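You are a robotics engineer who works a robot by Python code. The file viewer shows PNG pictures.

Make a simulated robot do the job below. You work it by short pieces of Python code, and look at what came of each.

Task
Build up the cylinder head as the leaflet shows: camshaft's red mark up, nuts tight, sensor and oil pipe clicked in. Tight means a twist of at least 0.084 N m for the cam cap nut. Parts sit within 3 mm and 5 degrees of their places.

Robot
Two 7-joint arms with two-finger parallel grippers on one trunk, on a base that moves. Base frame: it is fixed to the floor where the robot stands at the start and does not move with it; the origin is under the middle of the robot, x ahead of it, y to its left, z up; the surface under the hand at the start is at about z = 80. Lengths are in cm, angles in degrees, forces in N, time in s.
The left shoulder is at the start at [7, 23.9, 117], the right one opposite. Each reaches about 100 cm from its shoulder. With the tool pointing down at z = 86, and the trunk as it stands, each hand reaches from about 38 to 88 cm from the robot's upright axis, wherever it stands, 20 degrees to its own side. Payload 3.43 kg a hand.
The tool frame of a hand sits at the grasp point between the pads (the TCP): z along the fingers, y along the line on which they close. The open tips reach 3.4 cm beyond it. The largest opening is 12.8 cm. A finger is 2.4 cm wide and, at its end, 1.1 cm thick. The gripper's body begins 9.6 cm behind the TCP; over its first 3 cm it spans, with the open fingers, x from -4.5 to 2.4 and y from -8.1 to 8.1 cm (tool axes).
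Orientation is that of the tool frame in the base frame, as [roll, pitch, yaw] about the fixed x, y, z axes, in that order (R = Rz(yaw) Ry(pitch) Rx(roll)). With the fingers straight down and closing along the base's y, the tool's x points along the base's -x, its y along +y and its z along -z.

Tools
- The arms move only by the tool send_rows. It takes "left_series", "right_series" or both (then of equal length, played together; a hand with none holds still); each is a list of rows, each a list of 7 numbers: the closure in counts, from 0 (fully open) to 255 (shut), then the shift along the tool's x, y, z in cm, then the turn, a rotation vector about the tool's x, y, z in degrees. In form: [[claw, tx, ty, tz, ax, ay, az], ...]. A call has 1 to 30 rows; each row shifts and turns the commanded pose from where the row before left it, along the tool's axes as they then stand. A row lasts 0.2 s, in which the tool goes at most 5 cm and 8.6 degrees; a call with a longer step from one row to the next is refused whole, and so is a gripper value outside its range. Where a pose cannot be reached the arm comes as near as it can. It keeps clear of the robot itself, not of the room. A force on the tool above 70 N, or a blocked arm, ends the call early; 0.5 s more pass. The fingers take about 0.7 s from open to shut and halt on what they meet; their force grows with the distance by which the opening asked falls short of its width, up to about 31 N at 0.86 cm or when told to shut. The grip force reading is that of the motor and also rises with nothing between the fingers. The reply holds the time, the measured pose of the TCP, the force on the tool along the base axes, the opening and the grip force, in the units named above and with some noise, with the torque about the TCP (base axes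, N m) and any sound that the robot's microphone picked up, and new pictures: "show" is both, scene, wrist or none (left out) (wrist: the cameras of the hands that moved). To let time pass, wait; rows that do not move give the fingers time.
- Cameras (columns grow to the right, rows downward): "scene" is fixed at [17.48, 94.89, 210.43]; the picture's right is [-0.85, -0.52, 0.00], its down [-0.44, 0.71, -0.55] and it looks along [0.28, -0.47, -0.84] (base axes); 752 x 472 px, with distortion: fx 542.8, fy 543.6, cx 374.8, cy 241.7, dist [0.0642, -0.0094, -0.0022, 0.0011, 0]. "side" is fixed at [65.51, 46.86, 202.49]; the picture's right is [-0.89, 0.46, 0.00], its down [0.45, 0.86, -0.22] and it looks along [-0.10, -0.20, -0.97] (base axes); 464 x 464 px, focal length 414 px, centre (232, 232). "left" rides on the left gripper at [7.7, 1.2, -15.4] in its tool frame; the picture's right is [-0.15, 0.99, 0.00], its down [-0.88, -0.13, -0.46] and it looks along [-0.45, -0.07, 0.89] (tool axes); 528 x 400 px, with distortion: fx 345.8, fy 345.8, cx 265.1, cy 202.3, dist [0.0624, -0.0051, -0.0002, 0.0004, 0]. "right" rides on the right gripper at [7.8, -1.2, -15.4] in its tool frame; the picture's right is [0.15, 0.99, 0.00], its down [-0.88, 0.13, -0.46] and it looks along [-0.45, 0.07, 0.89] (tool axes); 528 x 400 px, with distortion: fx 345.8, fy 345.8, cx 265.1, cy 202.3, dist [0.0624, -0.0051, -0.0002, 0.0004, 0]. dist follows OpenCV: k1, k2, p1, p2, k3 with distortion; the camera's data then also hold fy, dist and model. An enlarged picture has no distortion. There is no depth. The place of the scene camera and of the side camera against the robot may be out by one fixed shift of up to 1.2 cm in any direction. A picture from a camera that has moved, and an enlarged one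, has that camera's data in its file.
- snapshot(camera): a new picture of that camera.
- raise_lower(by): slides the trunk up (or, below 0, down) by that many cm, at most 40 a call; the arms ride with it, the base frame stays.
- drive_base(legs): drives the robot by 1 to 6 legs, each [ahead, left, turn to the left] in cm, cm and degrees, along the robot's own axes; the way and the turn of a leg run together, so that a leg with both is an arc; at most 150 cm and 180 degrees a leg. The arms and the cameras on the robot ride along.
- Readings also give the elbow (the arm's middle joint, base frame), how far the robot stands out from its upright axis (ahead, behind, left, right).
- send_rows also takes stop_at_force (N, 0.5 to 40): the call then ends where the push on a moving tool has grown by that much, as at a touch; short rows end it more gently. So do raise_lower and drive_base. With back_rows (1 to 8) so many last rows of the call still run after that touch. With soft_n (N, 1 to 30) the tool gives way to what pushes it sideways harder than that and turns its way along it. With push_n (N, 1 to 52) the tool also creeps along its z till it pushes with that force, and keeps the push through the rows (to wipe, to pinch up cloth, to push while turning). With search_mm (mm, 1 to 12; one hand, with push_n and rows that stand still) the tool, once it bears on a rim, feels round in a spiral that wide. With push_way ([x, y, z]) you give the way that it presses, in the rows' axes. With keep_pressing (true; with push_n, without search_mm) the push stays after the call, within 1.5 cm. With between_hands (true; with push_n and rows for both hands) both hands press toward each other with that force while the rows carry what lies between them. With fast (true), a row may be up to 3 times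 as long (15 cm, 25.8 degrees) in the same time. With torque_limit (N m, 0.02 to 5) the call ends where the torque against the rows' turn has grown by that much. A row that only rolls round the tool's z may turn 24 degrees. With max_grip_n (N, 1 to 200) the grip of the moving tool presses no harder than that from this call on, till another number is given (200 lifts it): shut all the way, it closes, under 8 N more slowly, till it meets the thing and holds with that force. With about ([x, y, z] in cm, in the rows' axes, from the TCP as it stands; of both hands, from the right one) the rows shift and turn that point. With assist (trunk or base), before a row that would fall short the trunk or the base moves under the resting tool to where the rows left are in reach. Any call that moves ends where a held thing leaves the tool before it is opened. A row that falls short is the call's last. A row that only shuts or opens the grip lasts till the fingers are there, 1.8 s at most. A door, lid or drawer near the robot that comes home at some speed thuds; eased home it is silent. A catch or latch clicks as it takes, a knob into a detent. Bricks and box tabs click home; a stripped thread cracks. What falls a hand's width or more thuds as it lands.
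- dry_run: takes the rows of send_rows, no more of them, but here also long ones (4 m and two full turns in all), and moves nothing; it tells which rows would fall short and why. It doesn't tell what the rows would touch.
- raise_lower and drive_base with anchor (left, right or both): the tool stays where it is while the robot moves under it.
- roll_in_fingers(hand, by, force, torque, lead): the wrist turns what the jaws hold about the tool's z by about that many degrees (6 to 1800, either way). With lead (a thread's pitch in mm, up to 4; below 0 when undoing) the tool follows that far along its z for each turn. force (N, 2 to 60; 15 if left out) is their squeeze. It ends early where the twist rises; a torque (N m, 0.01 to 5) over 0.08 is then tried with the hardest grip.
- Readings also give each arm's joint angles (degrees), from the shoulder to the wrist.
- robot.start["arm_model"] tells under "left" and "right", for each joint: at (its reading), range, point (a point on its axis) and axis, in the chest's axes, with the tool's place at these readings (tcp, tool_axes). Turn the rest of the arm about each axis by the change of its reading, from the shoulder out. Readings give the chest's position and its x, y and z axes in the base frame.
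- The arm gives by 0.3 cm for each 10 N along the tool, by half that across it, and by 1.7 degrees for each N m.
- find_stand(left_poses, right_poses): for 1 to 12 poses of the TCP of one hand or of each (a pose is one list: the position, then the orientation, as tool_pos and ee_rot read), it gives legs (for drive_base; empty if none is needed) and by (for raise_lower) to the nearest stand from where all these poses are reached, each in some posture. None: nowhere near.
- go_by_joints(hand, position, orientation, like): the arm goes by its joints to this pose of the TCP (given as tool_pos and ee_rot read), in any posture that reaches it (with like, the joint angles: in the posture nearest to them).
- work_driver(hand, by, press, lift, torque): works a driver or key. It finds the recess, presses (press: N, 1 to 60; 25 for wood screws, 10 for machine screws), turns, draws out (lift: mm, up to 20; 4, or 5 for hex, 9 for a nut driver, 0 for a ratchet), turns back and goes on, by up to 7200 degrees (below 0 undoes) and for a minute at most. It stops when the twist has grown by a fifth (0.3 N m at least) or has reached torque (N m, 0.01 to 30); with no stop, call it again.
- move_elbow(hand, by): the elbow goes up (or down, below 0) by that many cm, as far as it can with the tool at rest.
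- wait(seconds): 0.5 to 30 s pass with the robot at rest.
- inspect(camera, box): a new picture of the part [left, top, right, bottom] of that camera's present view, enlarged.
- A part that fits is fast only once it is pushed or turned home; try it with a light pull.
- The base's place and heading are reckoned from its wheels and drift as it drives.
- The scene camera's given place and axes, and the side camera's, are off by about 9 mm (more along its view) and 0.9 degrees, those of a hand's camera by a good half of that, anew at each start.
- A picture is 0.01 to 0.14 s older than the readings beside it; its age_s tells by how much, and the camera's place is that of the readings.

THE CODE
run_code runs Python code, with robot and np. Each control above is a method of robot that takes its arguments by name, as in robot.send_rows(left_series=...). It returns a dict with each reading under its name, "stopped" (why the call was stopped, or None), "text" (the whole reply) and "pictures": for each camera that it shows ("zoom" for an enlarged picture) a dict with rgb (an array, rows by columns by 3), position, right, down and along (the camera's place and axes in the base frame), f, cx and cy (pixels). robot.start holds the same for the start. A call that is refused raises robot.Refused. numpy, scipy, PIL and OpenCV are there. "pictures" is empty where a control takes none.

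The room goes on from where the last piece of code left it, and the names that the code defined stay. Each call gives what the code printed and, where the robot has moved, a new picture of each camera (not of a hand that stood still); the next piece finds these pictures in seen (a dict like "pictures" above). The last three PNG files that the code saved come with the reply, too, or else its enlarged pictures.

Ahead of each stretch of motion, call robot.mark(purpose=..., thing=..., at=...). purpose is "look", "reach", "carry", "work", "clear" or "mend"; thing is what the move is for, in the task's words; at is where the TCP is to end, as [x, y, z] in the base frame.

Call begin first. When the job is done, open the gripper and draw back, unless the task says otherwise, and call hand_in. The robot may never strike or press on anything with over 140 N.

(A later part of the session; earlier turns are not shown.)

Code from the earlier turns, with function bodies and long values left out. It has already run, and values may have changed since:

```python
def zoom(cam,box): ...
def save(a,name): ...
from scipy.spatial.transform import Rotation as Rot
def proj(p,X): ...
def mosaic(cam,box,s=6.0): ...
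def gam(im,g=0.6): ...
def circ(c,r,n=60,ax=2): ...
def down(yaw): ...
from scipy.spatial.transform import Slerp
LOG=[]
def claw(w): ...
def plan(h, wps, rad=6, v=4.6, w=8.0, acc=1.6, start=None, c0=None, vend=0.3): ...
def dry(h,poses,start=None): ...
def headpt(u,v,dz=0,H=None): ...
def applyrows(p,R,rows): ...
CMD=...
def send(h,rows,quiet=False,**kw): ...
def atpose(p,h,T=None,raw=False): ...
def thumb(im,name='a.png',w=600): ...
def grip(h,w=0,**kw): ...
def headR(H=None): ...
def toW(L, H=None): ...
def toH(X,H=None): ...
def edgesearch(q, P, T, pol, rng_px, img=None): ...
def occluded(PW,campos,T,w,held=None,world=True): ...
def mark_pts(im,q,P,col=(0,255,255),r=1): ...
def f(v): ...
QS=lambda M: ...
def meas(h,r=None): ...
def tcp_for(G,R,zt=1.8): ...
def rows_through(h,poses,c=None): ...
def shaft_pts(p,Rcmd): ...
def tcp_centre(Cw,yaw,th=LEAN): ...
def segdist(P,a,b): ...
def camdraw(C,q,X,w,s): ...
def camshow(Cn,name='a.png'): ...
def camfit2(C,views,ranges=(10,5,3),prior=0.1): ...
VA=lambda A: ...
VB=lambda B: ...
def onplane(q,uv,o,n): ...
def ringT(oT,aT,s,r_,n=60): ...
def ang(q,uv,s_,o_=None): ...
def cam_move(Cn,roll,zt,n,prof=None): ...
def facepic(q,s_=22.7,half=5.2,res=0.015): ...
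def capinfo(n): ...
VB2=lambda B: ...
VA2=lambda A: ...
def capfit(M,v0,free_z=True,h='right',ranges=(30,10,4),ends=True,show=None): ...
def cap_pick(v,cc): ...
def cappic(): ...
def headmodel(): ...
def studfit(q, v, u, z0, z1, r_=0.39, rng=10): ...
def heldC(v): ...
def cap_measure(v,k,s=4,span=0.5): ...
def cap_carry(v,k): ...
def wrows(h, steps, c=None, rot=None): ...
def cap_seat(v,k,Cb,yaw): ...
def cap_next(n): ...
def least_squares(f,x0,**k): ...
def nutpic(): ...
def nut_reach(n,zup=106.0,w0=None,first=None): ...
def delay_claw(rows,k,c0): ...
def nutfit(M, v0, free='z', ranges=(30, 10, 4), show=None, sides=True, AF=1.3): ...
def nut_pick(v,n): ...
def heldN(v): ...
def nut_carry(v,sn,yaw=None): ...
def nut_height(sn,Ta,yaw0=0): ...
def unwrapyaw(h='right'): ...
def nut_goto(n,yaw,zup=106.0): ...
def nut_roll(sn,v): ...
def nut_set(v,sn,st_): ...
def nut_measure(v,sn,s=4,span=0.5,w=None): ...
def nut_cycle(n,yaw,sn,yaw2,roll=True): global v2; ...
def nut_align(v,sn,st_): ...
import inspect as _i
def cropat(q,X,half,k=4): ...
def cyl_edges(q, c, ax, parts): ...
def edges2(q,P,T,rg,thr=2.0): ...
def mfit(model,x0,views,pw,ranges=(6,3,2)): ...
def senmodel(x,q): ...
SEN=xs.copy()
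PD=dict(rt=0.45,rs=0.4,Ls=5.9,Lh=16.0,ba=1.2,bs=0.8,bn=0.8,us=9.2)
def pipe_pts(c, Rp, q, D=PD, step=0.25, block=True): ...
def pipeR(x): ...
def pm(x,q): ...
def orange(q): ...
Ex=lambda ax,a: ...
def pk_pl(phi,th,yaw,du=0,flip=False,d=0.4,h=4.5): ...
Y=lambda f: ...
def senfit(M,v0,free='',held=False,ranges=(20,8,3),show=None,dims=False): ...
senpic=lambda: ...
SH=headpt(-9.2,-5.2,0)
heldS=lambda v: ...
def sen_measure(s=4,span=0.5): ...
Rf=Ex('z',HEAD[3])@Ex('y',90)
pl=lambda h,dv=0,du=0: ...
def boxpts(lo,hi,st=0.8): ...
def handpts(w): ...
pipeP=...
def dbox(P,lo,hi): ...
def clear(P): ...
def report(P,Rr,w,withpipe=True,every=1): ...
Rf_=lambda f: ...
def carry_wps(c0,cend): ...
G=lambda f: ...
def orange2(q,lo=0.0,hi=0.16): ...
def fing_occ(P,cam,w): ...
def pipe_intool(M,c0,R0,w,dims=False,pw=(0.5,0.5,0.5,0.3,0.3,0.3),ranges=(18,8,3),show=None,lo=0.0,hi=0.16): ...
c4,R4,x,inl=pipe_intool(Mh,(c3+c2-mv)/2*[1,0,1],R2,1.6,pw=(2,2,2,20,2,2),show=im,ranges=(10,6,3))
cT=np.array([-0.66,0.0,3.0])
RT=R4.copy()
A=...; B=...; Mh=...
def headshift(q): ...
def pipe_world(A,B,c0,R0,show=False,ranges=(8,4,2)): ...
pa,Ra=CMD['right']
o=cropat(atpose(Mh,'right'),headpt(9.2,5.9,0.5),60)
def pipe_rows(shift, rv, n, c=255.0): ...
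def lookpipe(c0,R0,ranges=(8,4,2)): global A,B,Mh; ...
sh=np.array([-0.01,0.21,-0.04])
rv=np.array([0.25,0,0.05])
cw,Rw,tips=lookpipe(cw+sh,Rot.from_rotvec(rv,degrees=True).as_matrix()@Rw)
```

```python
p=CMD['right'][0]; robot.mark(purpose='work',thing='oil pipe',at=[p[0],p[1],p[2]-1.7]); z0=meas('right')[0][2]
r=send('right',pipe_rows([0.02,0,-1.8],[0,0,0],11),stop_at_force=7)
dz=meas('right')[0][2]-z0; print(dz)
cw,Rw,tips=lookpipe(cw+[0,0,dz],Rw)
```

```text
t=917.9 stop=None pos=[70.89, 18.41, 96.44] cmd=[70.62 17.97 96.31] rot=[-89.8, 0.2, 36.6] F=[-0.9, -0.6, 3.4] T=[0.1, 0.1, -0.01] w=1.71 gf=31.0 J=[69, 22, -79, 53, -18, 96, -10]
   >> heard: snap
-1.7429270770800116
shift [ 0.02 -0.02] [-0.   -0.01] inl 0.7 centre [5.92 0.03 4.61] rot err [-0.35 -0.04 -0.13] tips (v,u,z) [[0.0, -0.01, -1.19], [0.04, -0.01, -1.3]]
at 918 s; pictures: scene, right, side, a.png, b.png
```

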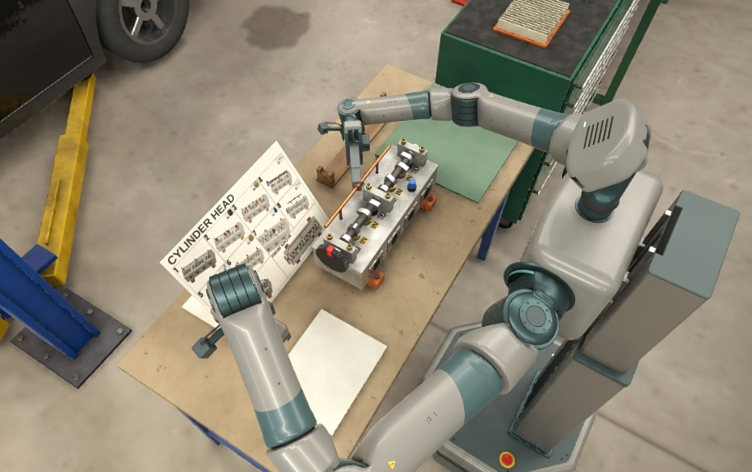

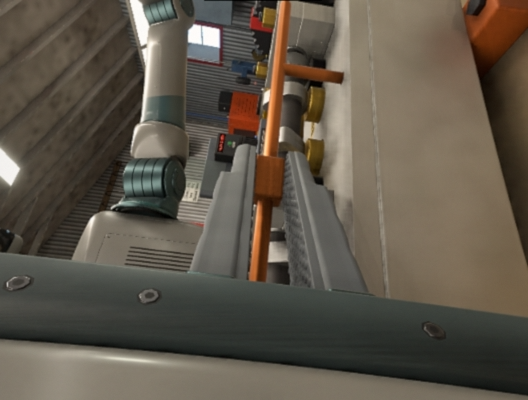

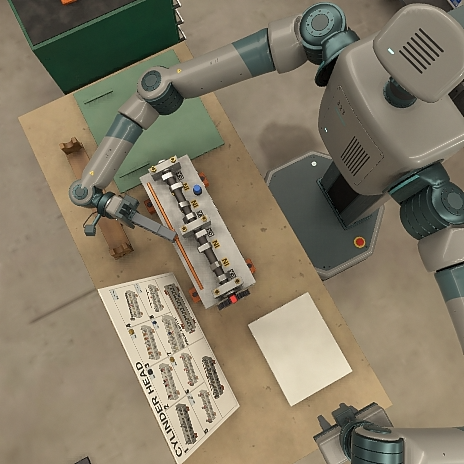

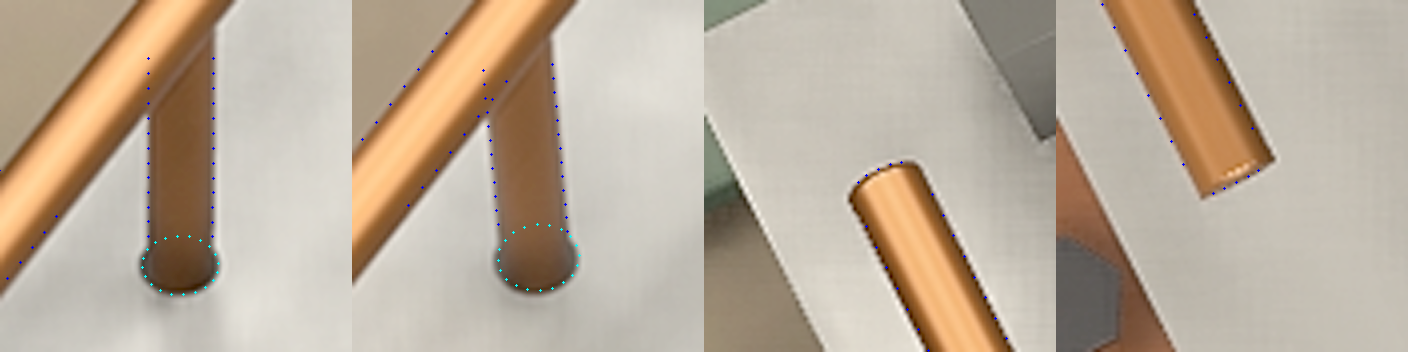

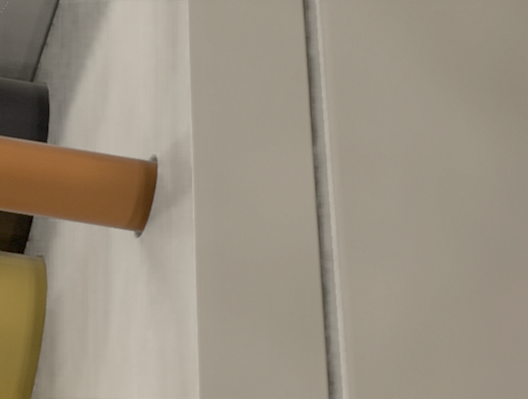

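```python
r=send('right',pipe_rows([0,0,0.15],[0,0,0],3)+[[255.,0,0,0,0,0,0]]*3)
cw,Rw,tips=lookpipe(cw,Rw); thumb(gam(Mh['rgb']),w=200)
```

```text
t=919.2 stop=None pos=[70.89, 18.41, 96.44] cmd=[70.62 17.97 96.46] rot=[-89.8, 0.2, 36.6] F=[-1.0, -1.3, -0.5] T=[0.13, 0.08, -0.01] w=1.71 gf=31.0 J=[69, 22, -79, 53, -18, 96, -9]
shift [ 0.02 -0.02] [-0.   -0.01] inl 0.71 centre [5.92 0.03 4.6 ] rot err [-0.36 -0.01 -0.13] tips (v,u,z) [[0.0, -0.01, -1.2], [0.04, -0.01, -1.31]]
at 919 s; pictures: scene, side, b.png, a.png
```

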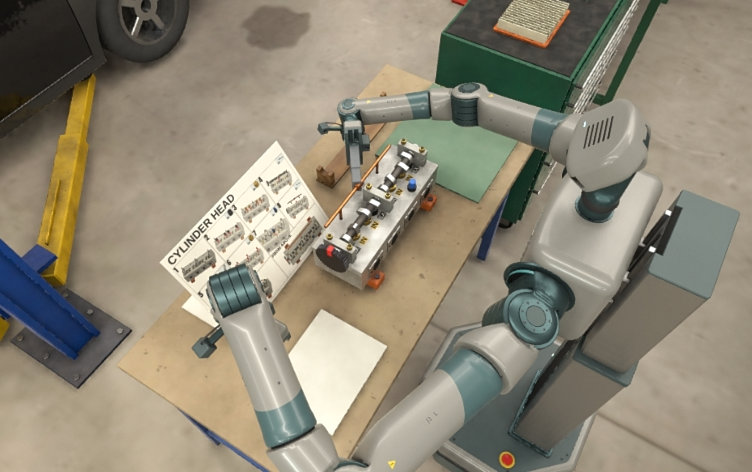

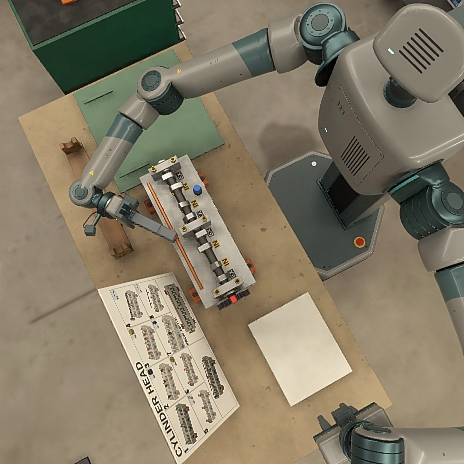

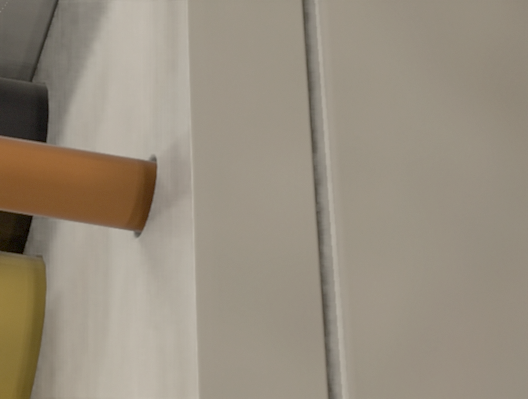

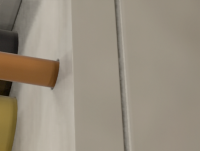

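```python
r=send('right',pipe_rows([0,0,0.18],[0,0,0],3)+[[255.,0,0,0,0,0,0]]*3)
cw,Rw,tips=lookpipe(cw,Rw); thumb(gam(Mh['rgb']),w=200)
```

```text
t=920.5 stop=None pos=[70.88, 18.41, 96.45] cmd=[70.62 17.97 96.64] rot=[-90.0, 0.1, 36.6] F=[0.0, -0.5, -8.0] T=[0.07, 0.04, 0.01] w=1.71 gf=30.7 J=[69, 22, -79, 54, -18, 95, -9]
shift [ 0.02 -0.02] [-0.   -0.01] inl 0.71 centre [5.92 0.03 4.61] rot err [-0.37 -0.05 -0.14] tips (v,u,z) [[-0.0, -0.0, -1.19], [0.05, -0.01, -1.31]]
at 921 s; pictures: scene, side, b.png, a.png
```

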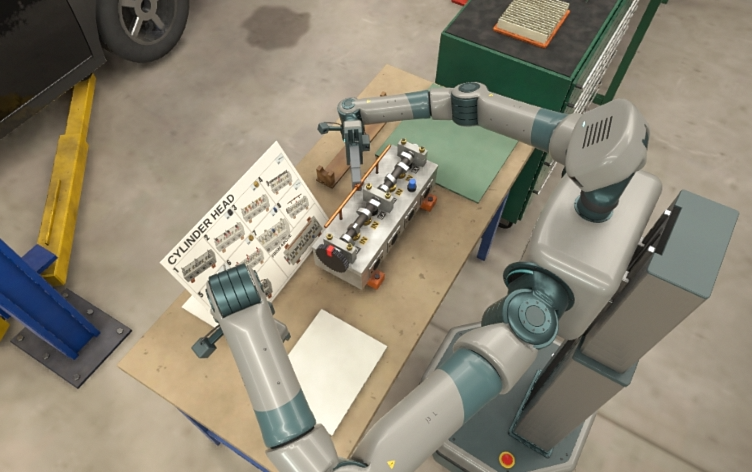

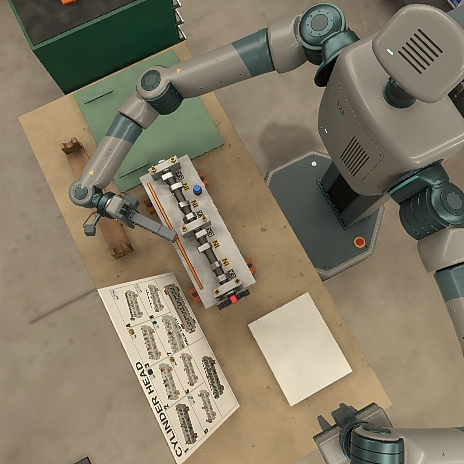

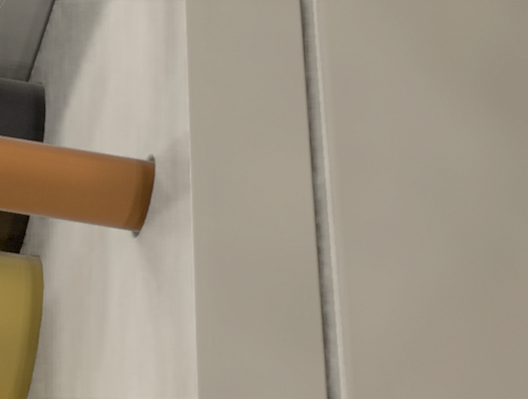

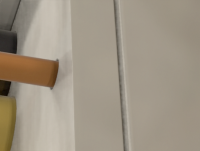

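```python
rel=pipe_rows([0,0,-0.18],[0,0,0],1)+[[claw(2.8),0,0,0,0,0,0]]
p0,R0=applyrows(*CMD['right'],rel); out=p0-R0[:,2]*5.5+[1.2,0,0]; endp=np.array([66.0,-14,112]); Re=Ex('x',20)@down(85)
s3=Slerp([0,1],Rot.from_matrix([R0,Re])); G=lambda f:s3(f).as_matrix()
W=[(out,R0),(out+[0.3,-1.5,9],G(0.2)),(endp,Re)]
rows,P,Rr=plan('right',W,rad=[(1.2,2.5),(4,6)],start=(p0,R0),c0=claw(2.8))
for k,r_ in enumerate(rows): r_[0]=float(claw(np.interp(k,[0,6,len(rows)-1],[2.8,2.8,6.0])))
HP=np.vstack(list(handpts(2.8).values())); PWp=cw+pipeP@Rw.T
from scipy.spatial import cKDTree
Tr=cKDTree(cw+np.vstack([boxpts([-.4,-16,-.4],[.4,16,.4],0.2)]+[boxpts([0,s*9.2-.37,-.37],[5.85,s*9.2+.37,.37],0.2) for s in (1,-1)])@Rw.T)
print([round(float(Tr.query(p+HP@R.T)[0].min()),1) for p,R in zip(P,Rr)]); report(P,Rr,2.8,False,every=2)
t=dry('right',[(P[i],Rr[i]) for i in range(1,len(P))],start=CMD['right'])['text']; print(t,len(rows))
```

```text
[0.8, 0.8, 1.4, 2.9, 4.0, 6.0, 6.3, 6.6, 6.8, 7.6, 9.5, 11.4, 13.8, 16.2, 18.1, 19.3, 19.8]
[70.6 18.  96.5] hand {'head': 1.1, 'top': 0.4, 'cradle': 1.8}
[73.3 15.3 96.5] hand {'head': 2.0, 'top': 3.0, 'cradle': 1.8}
[ 75.3  12.6 101.9] hand {'top': 5.2}
[ 74.1   8.7 106.1] hand {'top': 5.9}
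[ 72.3   3.5 107.6] hand {'top': 5.8}
[ 70.3  -2.2 109. ] hand {}
[ 68.2  -7.8 110.4] hand {}
[ 66.6 -12.3 111.6] hand {}
[ 66. -14. 112.] hand {}
every row is in reach 16
at 921 s; pictures: scene, side
```

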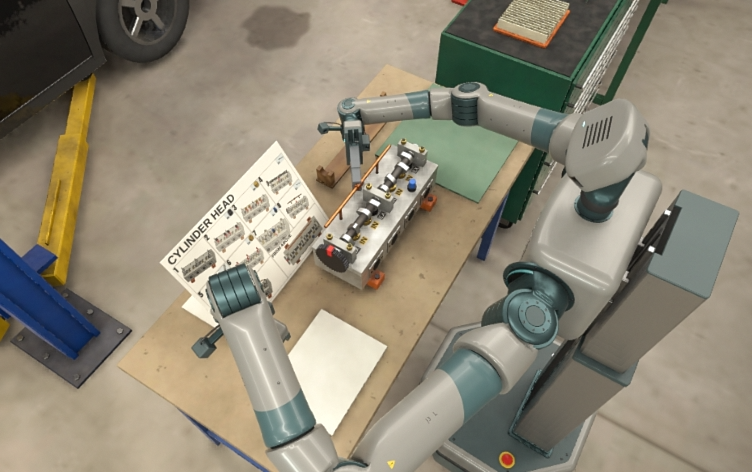

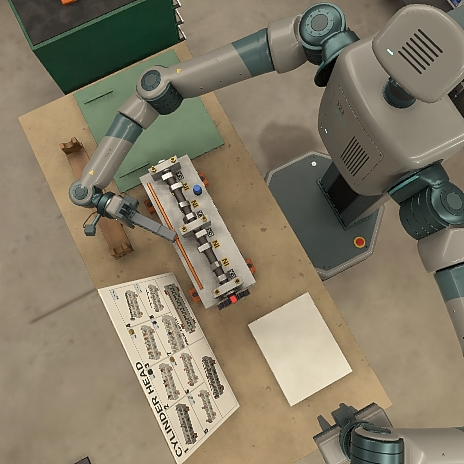

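```python
robot.mark(purpose='clear',thing='oil pipe',at=endp.tolist())
r=send('right',rel)
if not r['stopped'] and r['right_grip_width']>2.5: r=send('right',rows)
A=QS(mosaic('scene',[300,130,445,295],s=6)); B=QS(mosaic('side',[130,140,265,320],s=6))
cw,Rw,tips=pipe_world(A,B,cw,Rw)
save(gam(A['rgb']),'a.png'); save(gam(B['rgb']),'b.png'); thumb(facepic(A,22.8),'c.png',w=500) if 'name' in _i.signature(thumb).parameters else save(facepic(A,22.8),'c.png')
```

```text
t=921.5 stop=None pos=[70.9, 18.45, 96.44] cmd=[70.62 17.97 96.46] rot=[-90.1, 0.1, 36.6] F=[0.2, 0.6, 0.9] T=[0.04, 0.0, -0.01] w=2.79 gf=0.0 J=[69, 22, -79, 54, -18, 95, -9]
   >> heard: pop
t=925.1 stop=None pos=[66.28, -13.74, 111.99] cmd=[ 66. -14. 112.] rot=[-178.2, -20.1, 84.8] F=[-0.3, -0.5, 0.6] T=[-0.02, 0.0, 0.03] w=6.01 gf=0.2 J=[101, 61, -79, 96, -66, 98, -45]
shift [ 0.01 -0.04] [-0.   -0.01] inl 0.68 centre [5.92 0.04 4.71] rot err [-0.29 -0.22 -0.15] tips (v,u,z) [[0.02, 0.01, -1.1], [0.06, 0.0, -1.2]]
at 925 s; pictures: scene, right, side, a.png, b.png, c.png
```

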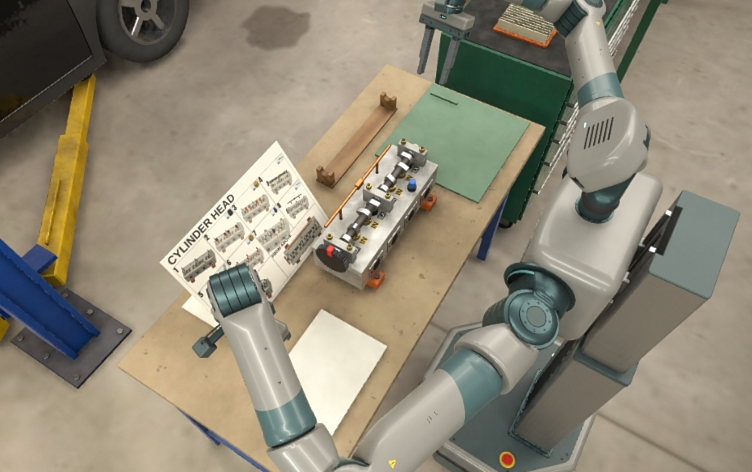

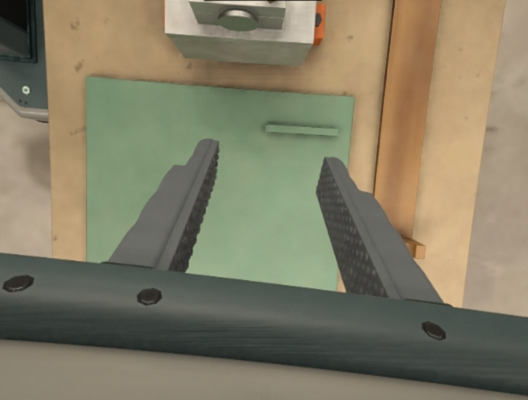

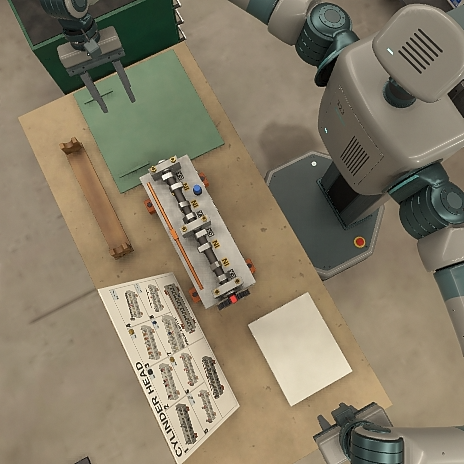

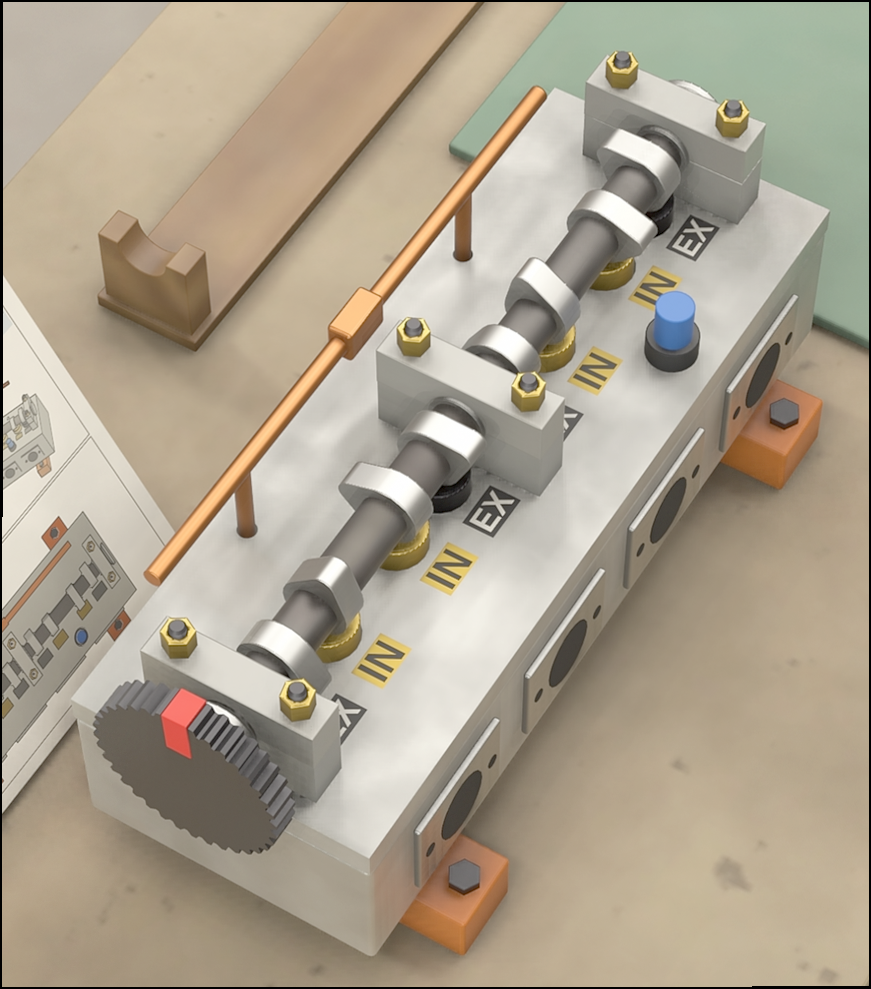

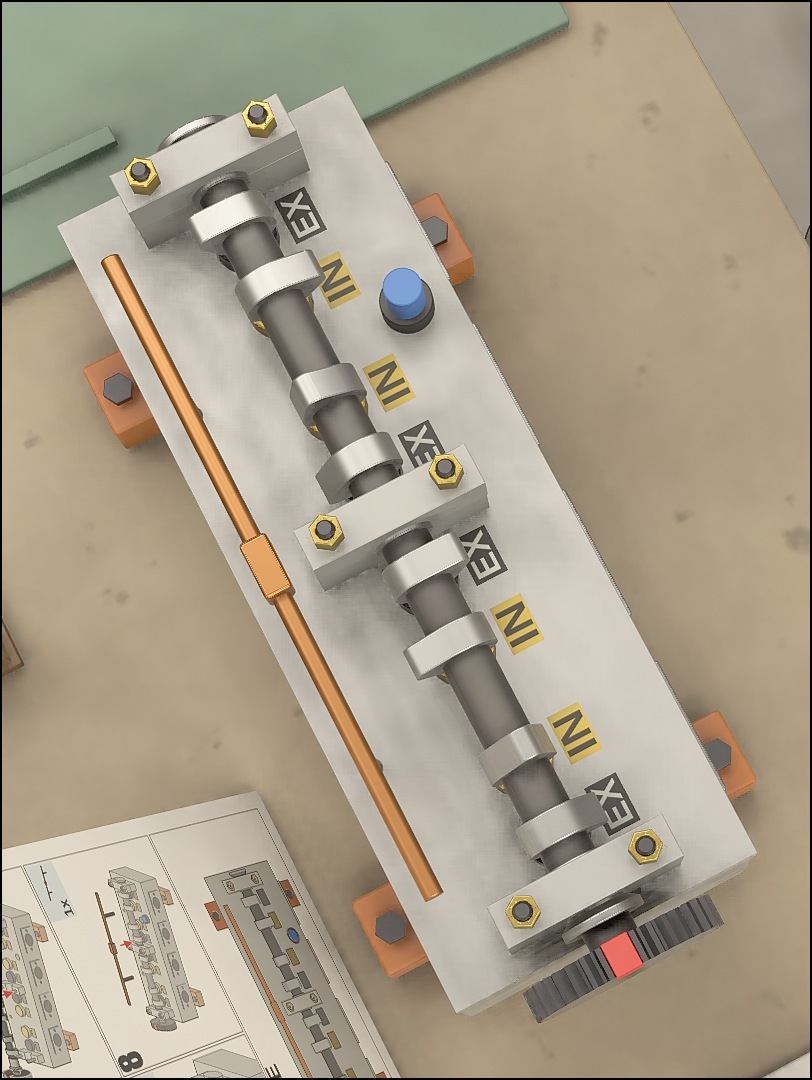

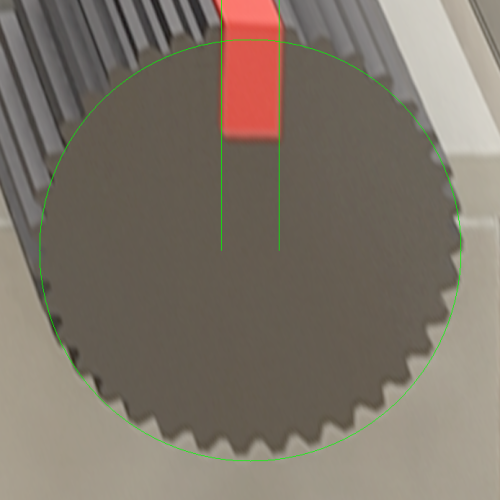

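```python
for r_ in LOG:
    if r_.get('heard'): print(r_['t'],r_['heard'],r_.get('right_ft_force'))
print([ (r_['t'],r_['right_ft_force'],r_['right_wrist_torque']) for r_ in LOG[-6:]])
Abig,Bbig=A,B
cw,Rw,tips=lookpipe(cw,Rw)
Vs=[headshift(Abig)[0],headshift(Bbig)[0]]
def senm(x,q):
    ax=np.array([np.radians(x[3]),np.radians(x[4]),1]); ax/=np.linalg.norm(ax); X,Y,z0,h1,h2,h3,rf,rc,rb=SEN
    return cyl_edges(q,x[:3],ax,[('ring',h3,None,rb,(0,350,36)),('ring',h2,None,rb,(-80,80,16)),('ring',h2,None,rc,(-90,90,20)),('ring',h1,None,rc,(-80,80,20)),('sil',h2+.2,h3-.2,rb,((1,-1),8))])
xs2,inl=mfit(senm,np.r_[SH-[0,0,1.25],0,0],Vs,[0,0,0,.3,.3],ranges=(4,2,2)); print('sensor foot (v,u,z)',toH(xs2[None,:3])[0],'tilt',xs2[3:],inl,'collar underside',toH(xs2[None,:3])[0][2]+SEN[3])
save(np.hstack([gam(cropat(q,SH+[0,0,1.2],50)['rgb']) for q in Vs]),'b.png')
```

```text
899.1 snap [0.4, -2.7, 2.6]
917.9 snap [-0.9, -0.6, 3.4]
921.5 pop [0.2, 0.6, 0.9]
[(915.3, [-0.7, 0.7, -0.9], [0.0, -0.01, -0.03]), (917.9, [-0.9, -0.6, 3.4], [0.1, 0.1, -0.01]), (919.2, [-1.0, -1.3, -0.5], [0.13, 0.08, -0.01]), (920.5, [0.0, -0.5, -8.0], [0.07, 0.04, 0.01]), (921.5, [0.2, 0.6, 0.9], [0.04, 0.0, -0.01]), (925.1, [-0.3, -0.5, 0.6], [-0.02, 0.0, 0.03])]
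shift [ 0.02 -0.02] [-0.   -0.01] inl 0.71 centre [5.92 0.04 4.71] rot err [-0.36 -0.01 -0.15] tips (v,u,z) [[-0.0, 0.01, -1.09], [0.05, 0.01, -1.21]]
sensor foot (v,u,z) [-5.21 -9.23 -1.25] tilt [-0.06  0.16] 0.92 collar underside -0.03524997113080497
at 925 s; pictures: a.png, b.png
```

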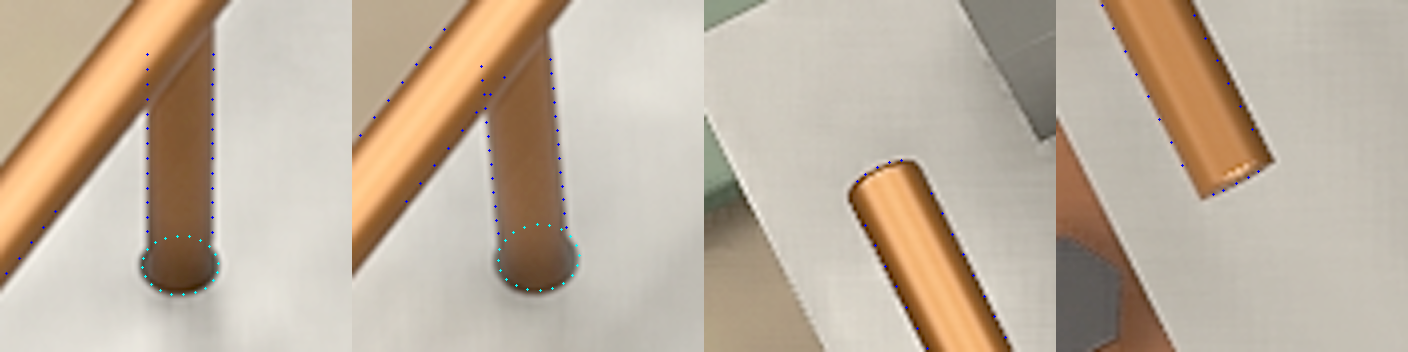

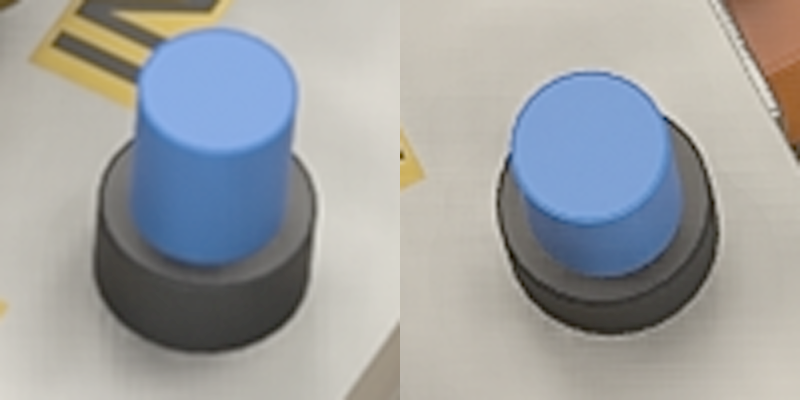

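```python
pg=p0+[0,0,0.1]; Rg=R0.copy(); outg=pg-Rg[:,2]*5.5+[1.2,0,0]; near=pg-Rg[:,2]*1.5+[0.2,0,0]
W=[(outg+[0.3,-1.5,9],G(0.2),2.9),(outg,Rg,2.8),(near,Rg,2.8)]
rows,P,Rr=plan('right',W,rad=[(6,4),(2.5,1.2)],start=CMD['right'],vend=0.6)
print([round(float(Tr.query(p+HP@R.T)[0].min()),1) for p,R in zip(P,Rr)],[round(r_[0]) for r_ in rows]); report(P,Rr,2.8,False,every=3)
t=dry('right',[(P[i],Rr[i]) for i in range(1,len(P))]+[(pg,Rg)],start=CMD['right'])['text']; print(t,len(rows))
if t.startswith('every'):
    robot.mark(purpose='mend',thing='oil pipe',at=pg.tolist()); d_=Rg.T@(pg-near); c=rows[-1][0]
    r=send('right',rows+[[c]+list(map(float,d_*f))+[0,0,0] for f in (0.4,0.3,0.2,0.1)])
    Mh=mosaic('right',[200,5,380,285],s=4); im=gam(Mh['rgb'],0.8).copy()
    c5,R5,x,inl=pipe_intool(Mh,c4,R4,2.8,pw=(5,2,5,20,2,2),show=im,ranges=(14,6,3),lo=0.08,hi=0.22); print(c4,c5,x,inl); thumb(im,w=500)
    B=QS(mosaic('side',[150,210,200,260],s=6)); save(gam(cropat(B,cw,70)['rgb']),'b.png')
```

```text
[19.8, 19.2, 17.7, 15.3, 12.9, 10.7, 8.9, 7.3, 6.8, 6.6, 6.3, 5.9, 3.8, 2.9, 2.0, 0.8, 0.7] [137, 141, 146, 153, 159, 166, 172, 179, 185, 192, 197, 198, 199, 199, 199, 199]
[ 66. -14. 112.] hand {}
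[ 67.7  -9.4 110.9] hand {}
[ 70.6  -1.2 108.8] hand {}
[ 73.5   6.9 106.8] hand {'top': 6.0}
[ 75.2  12.7 101.6] hand {'top': 5.2}
[72.5 16.  96.6] hand {'head': 1.5, 'top': 2.2, 'cradle': 1.9}
every row is in reach 16
t=929.5 stop=None pos=[70.94, 18.56, 96.58] cmd=[70.62 17.97 96.56] rot=[-90.0, 0.1, 36.2] F=[0.0, -0.6, 0.4] T=[0.0, -0.02, -0.01] w=2.78 gf=0.0 J=[69, 22, -79, 54, -18, 95, -9]
[-0.58  0.01  3.02] [-0.11 -0.13  1.56] [-3.35 -0.26 -0.09] 0.68
at 929 s; pictures: scene, right, side, a.png, b.png
```

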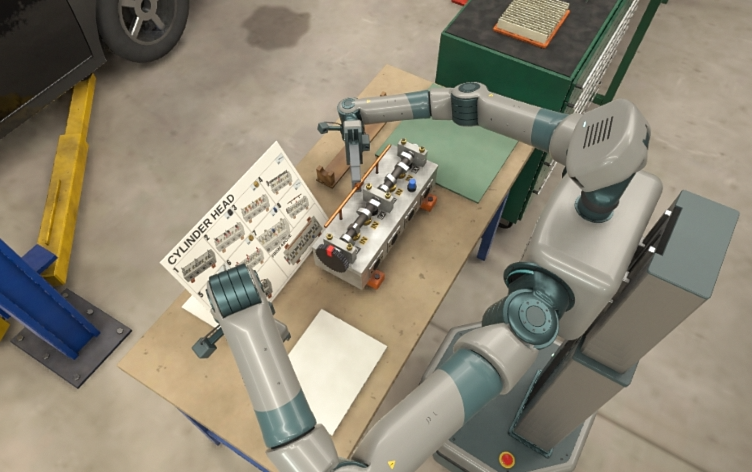

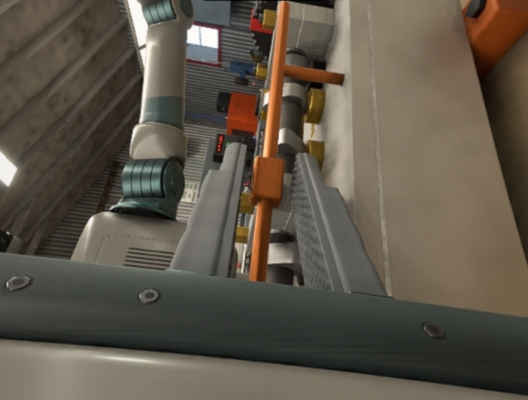

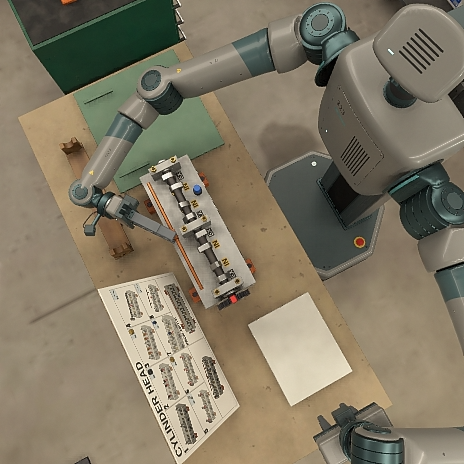

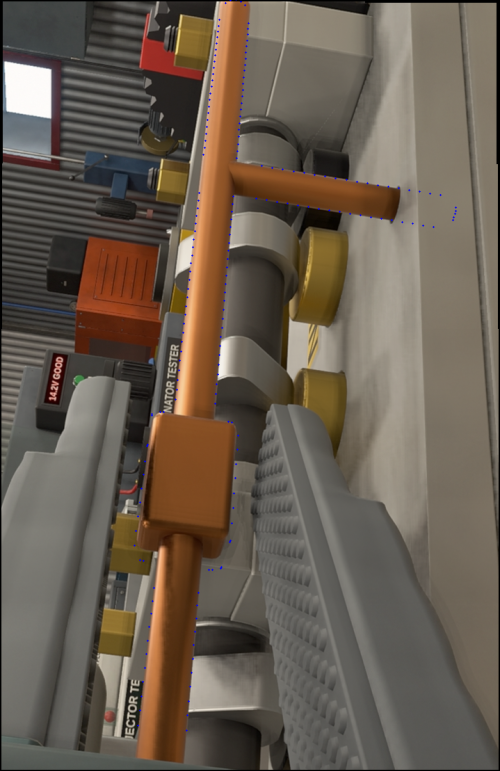

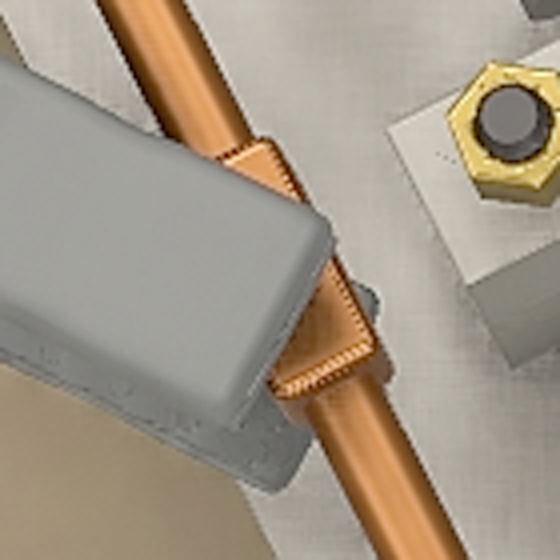

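```python
r=grip('right'); cw,Rw,tips=lookpipe(cw,Rw); thumb(gam(Mh['rgb']),w=200)
```

```text
t=930.0 stop=None pos=[70.91, 18.55, 96.59] cmd=[70.62 17.97 96.56] rot=[-90.0, 0.1, 36.2] F=[0.8, 0.3, 0.3] T=[0.01, -0.01, 0.01] w=1.71 gf=30.6 J=[69, 22, -79, 54, -18, 95, -9]
shift [ 0.02 -0.02] [-0.   -0.01] inl 0.7 centre [5.91 0.04 4.72] rot err [-0.35 -0.08 -0.16] tips (v,u,z) [[-0.01, 0.01, -1.08], [0.04, 0.01, -1.2]]
at 930 s; pictures: scene, right, side, b.png, a.png
```

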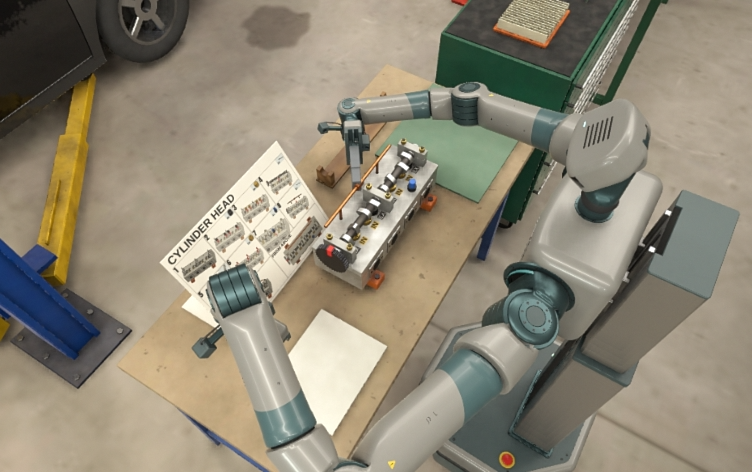

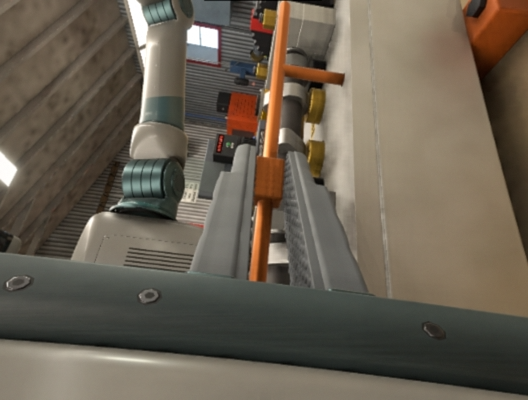

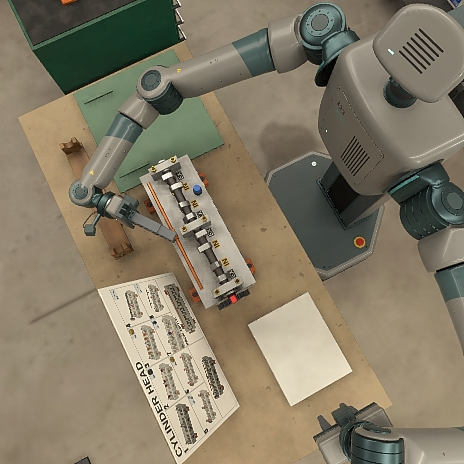

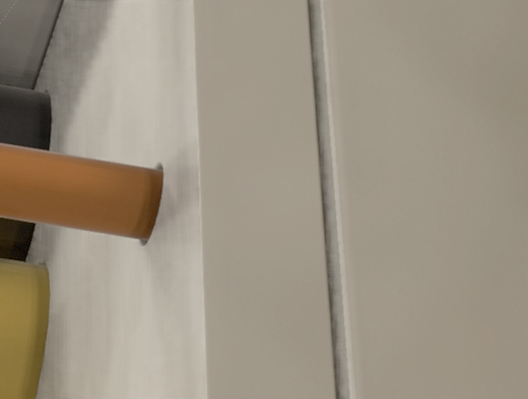

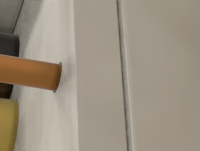

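```python
p=CMD['right'][0]; robot.mark(purpose='mend',thing='oil pipe',at=[p[0],p[1],p[2]+1.45]); z0=meas('right')[0][2]; CM0=CMD['right']
up=CMD['right'][1].T@np.array([0,0,1.])
r=send('right',[[255.]+list(map(float,up*dz))+[0,0,0] for dz in (0.07,0.08,0.12,0.25,0.38,0.35,0.2)],stop_at_force=3)
dz=meas('right')[0][2]-z0; print(dz)
cw,Rw,tips=lookpipe(cw+[0,0,dz],Rw)
```

```text
t=931.9 stop=None pos=[70.86, 18.41, 98.05] cmd=[70.62 17.97 98.01] rot=[-90.1, 0.2, 36.2] F=[-0.8, -0.3, -0.5] T=[-0.03, -0.02, 0.0] w=1.71 gf=31.1 J=[70, 23, -79, 56, -18, 94, -8]
1.4720420588606657
shift [ 0.02 -0.02] [-0.   -0.01] inl 0.6 centre [5.87 0.   6.11] rot err [ 0.01  0.7  -0.06] tips (v,u,z) [[-0.11, 0.0, 0.25], [-0.09, 0.0, 0.25]]
at 932 s; pictures: scene, right, side, a.png, b.png
```

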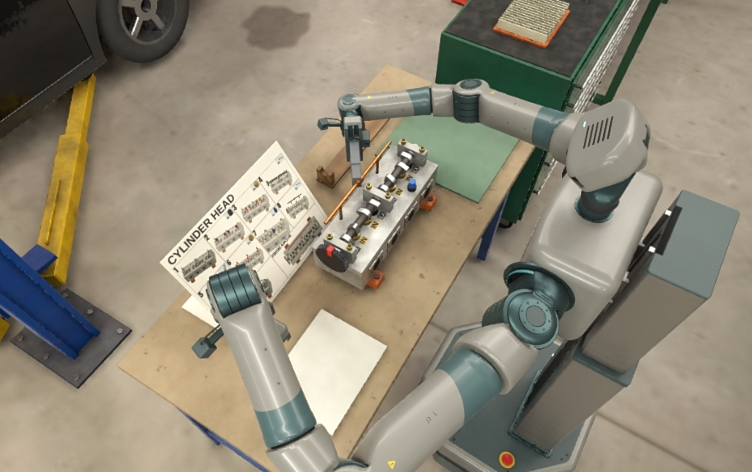

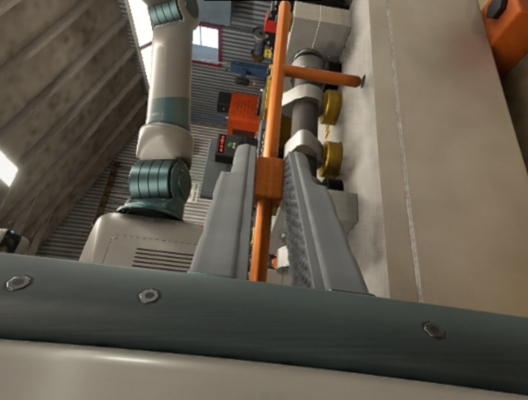

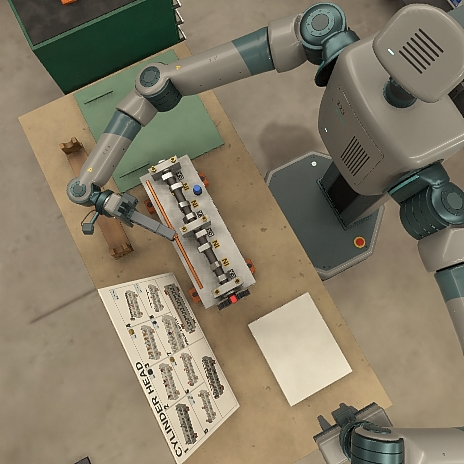

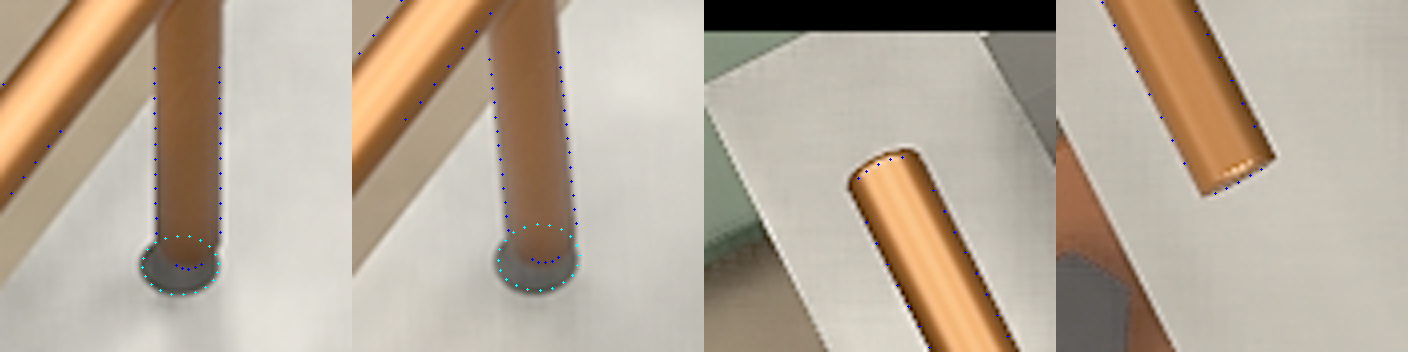

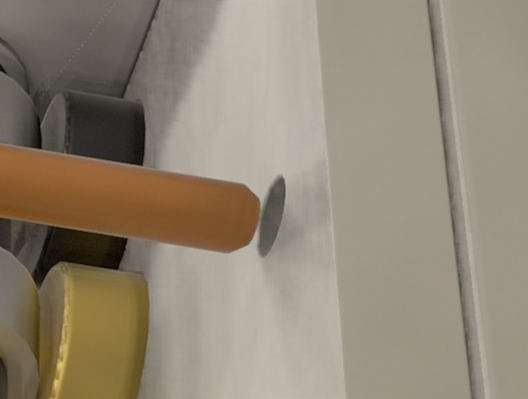

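```python
p=CMD['right'][0]; robot.mark(purpose='mend',thing='oil pipe',at=[p[0],p[1],96.46]); z0=meas('right')[0][2]
st=[[0.03,0,-0.12],[0.02,0,-0.16]]+[[-0.005,0,-0.18]]*7+[[0,0,-0.14],[0,0,-0.12],[0,0,-0.1]]
r=send('right',wrows('right',st,c=255.),stop_at_force=15)
dz=meas('right')[0][2]-z0; print(dz)
cw,Rw,tips=lookpipe(cw+[0,0,dz],Rw); thumb(gam(Mh['rgb']),w=200)
```

```text
t=934.7 stop=None pos=[70.85, 18.52, 96.61] cmd=[70.64 17.97 96.11] rot=[-89.9, 0.1, 36.2] F=[0.3, 2.8, 9.8] T=[-0.06, 0.06, -0.06] w=1.71 gf=31.2 J=[69, 22, -79, 53, -18, 96, -9]
   >> heard: snap
-1.485708812639217
shift [ 0.02 -0.02] [-0.   -0.01] inl 0.71 centre [5.92 0.03 4.61] rot err [-0.28  0.01 -0.18] tips (v,u,z) [[-0.01, -0.0, -1.21], [0.05, -0.0, -1.3]]
at 935 s; pictures: scene, right, side, b.png, a.png
```

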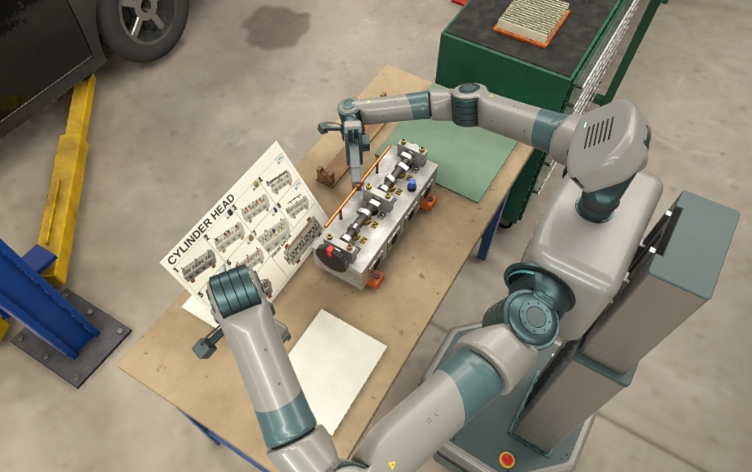

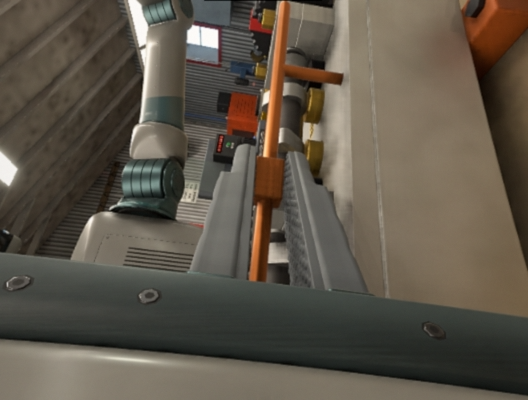

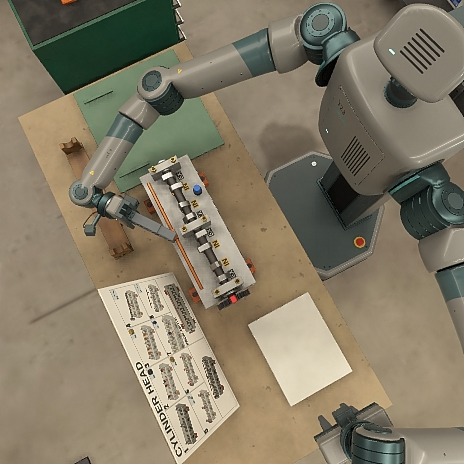

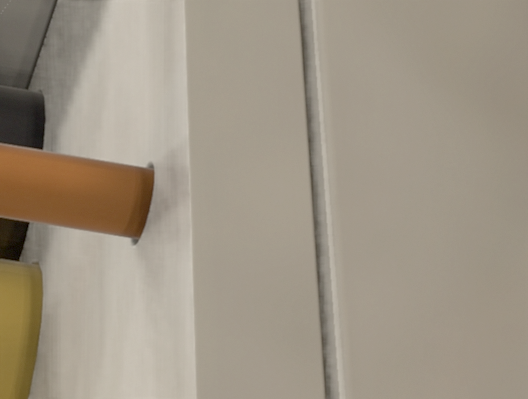

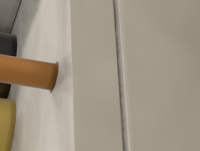

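```python
robot.mark(purpose='work',thing='oil pipe',at=[70.62,17.97,96.5])
r=send('right',wrows('right',[[-0.01,0,0.15],[0,0,0.13],[0,0,0.08],[0,0,0.05],[0,0,0],[0,0,0]],c=255.))
cw,Rw,tips=lookpipe(cw,Rw); thumb(gam(Mh['rgb']),w=200)
```

```text
t=935.9 stop=None pos=[70.84, 18.52, 96.62] cmd=[70.63 17.97 96.52] rot=[-90.0, 0.1, 36.2] F=[-0.1, 3.3, -0.4] T=[0.03, 0.02, -0.03] w=1.71 gf=30.8 J=[69, 22, -79, 54, -19, 95, -9]
shift [ 0.02 -0.02] [-0.   -0.01] inl 0.7 centre [5.92 0.03 4.61] rot err [-0.35 -0.06 -0.18] tips (v,u,z) [[-0.0, -0.0, -1.19], [0.06, -0.0, -1.31]]
at 936 s; pictures: scene, side, b.png, a.png
```

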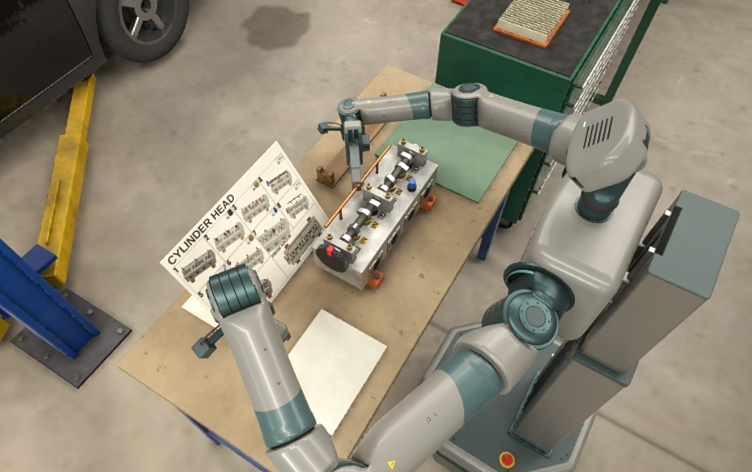

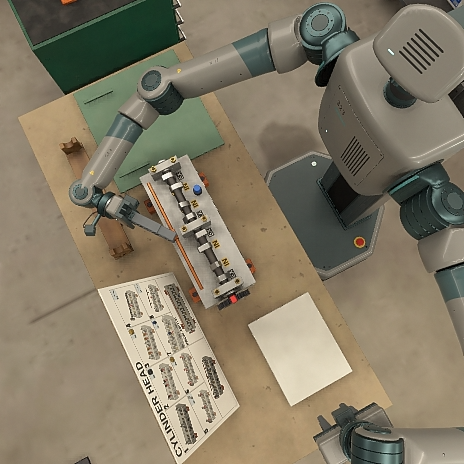

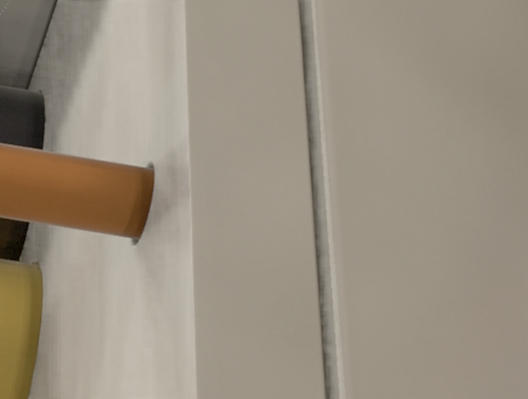

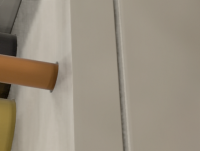

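```python
r=send('right',wrows('right',[[0,0.04,0.04],[0,0.03,0.04],[0,0,0],[0,0,0]],c=255.))
cw,Rw,tips=lookpipe(cw,Rw); thumb(gam(Mh['rgb']),w=200)
```

```text
t=936.8 stop=None pos=[70.84, 18.52, 96.62] cmd=[70.63 18.04 96.6 ] rot=[-90.0, 0.1, 36.2] F=[0.4, 3.7, -3.6] T=[0.04, -0.02, -0.03] w=1.71 gf=31.2 J=[69, 22, -79, 54, -19, 95, -9]
shift [ 0.02 -0.02] [-0.   -0.01] inl 0.69 centre [5.92 0.03 4.61] rot err [-0.35 -0.04 -0.18] tips (v,u,z) [[-0.0, -0.01, -1.2], [0.05, -0.01, -1.31]]
at 937 s; pictures: scene, side, b.png, a.png
```

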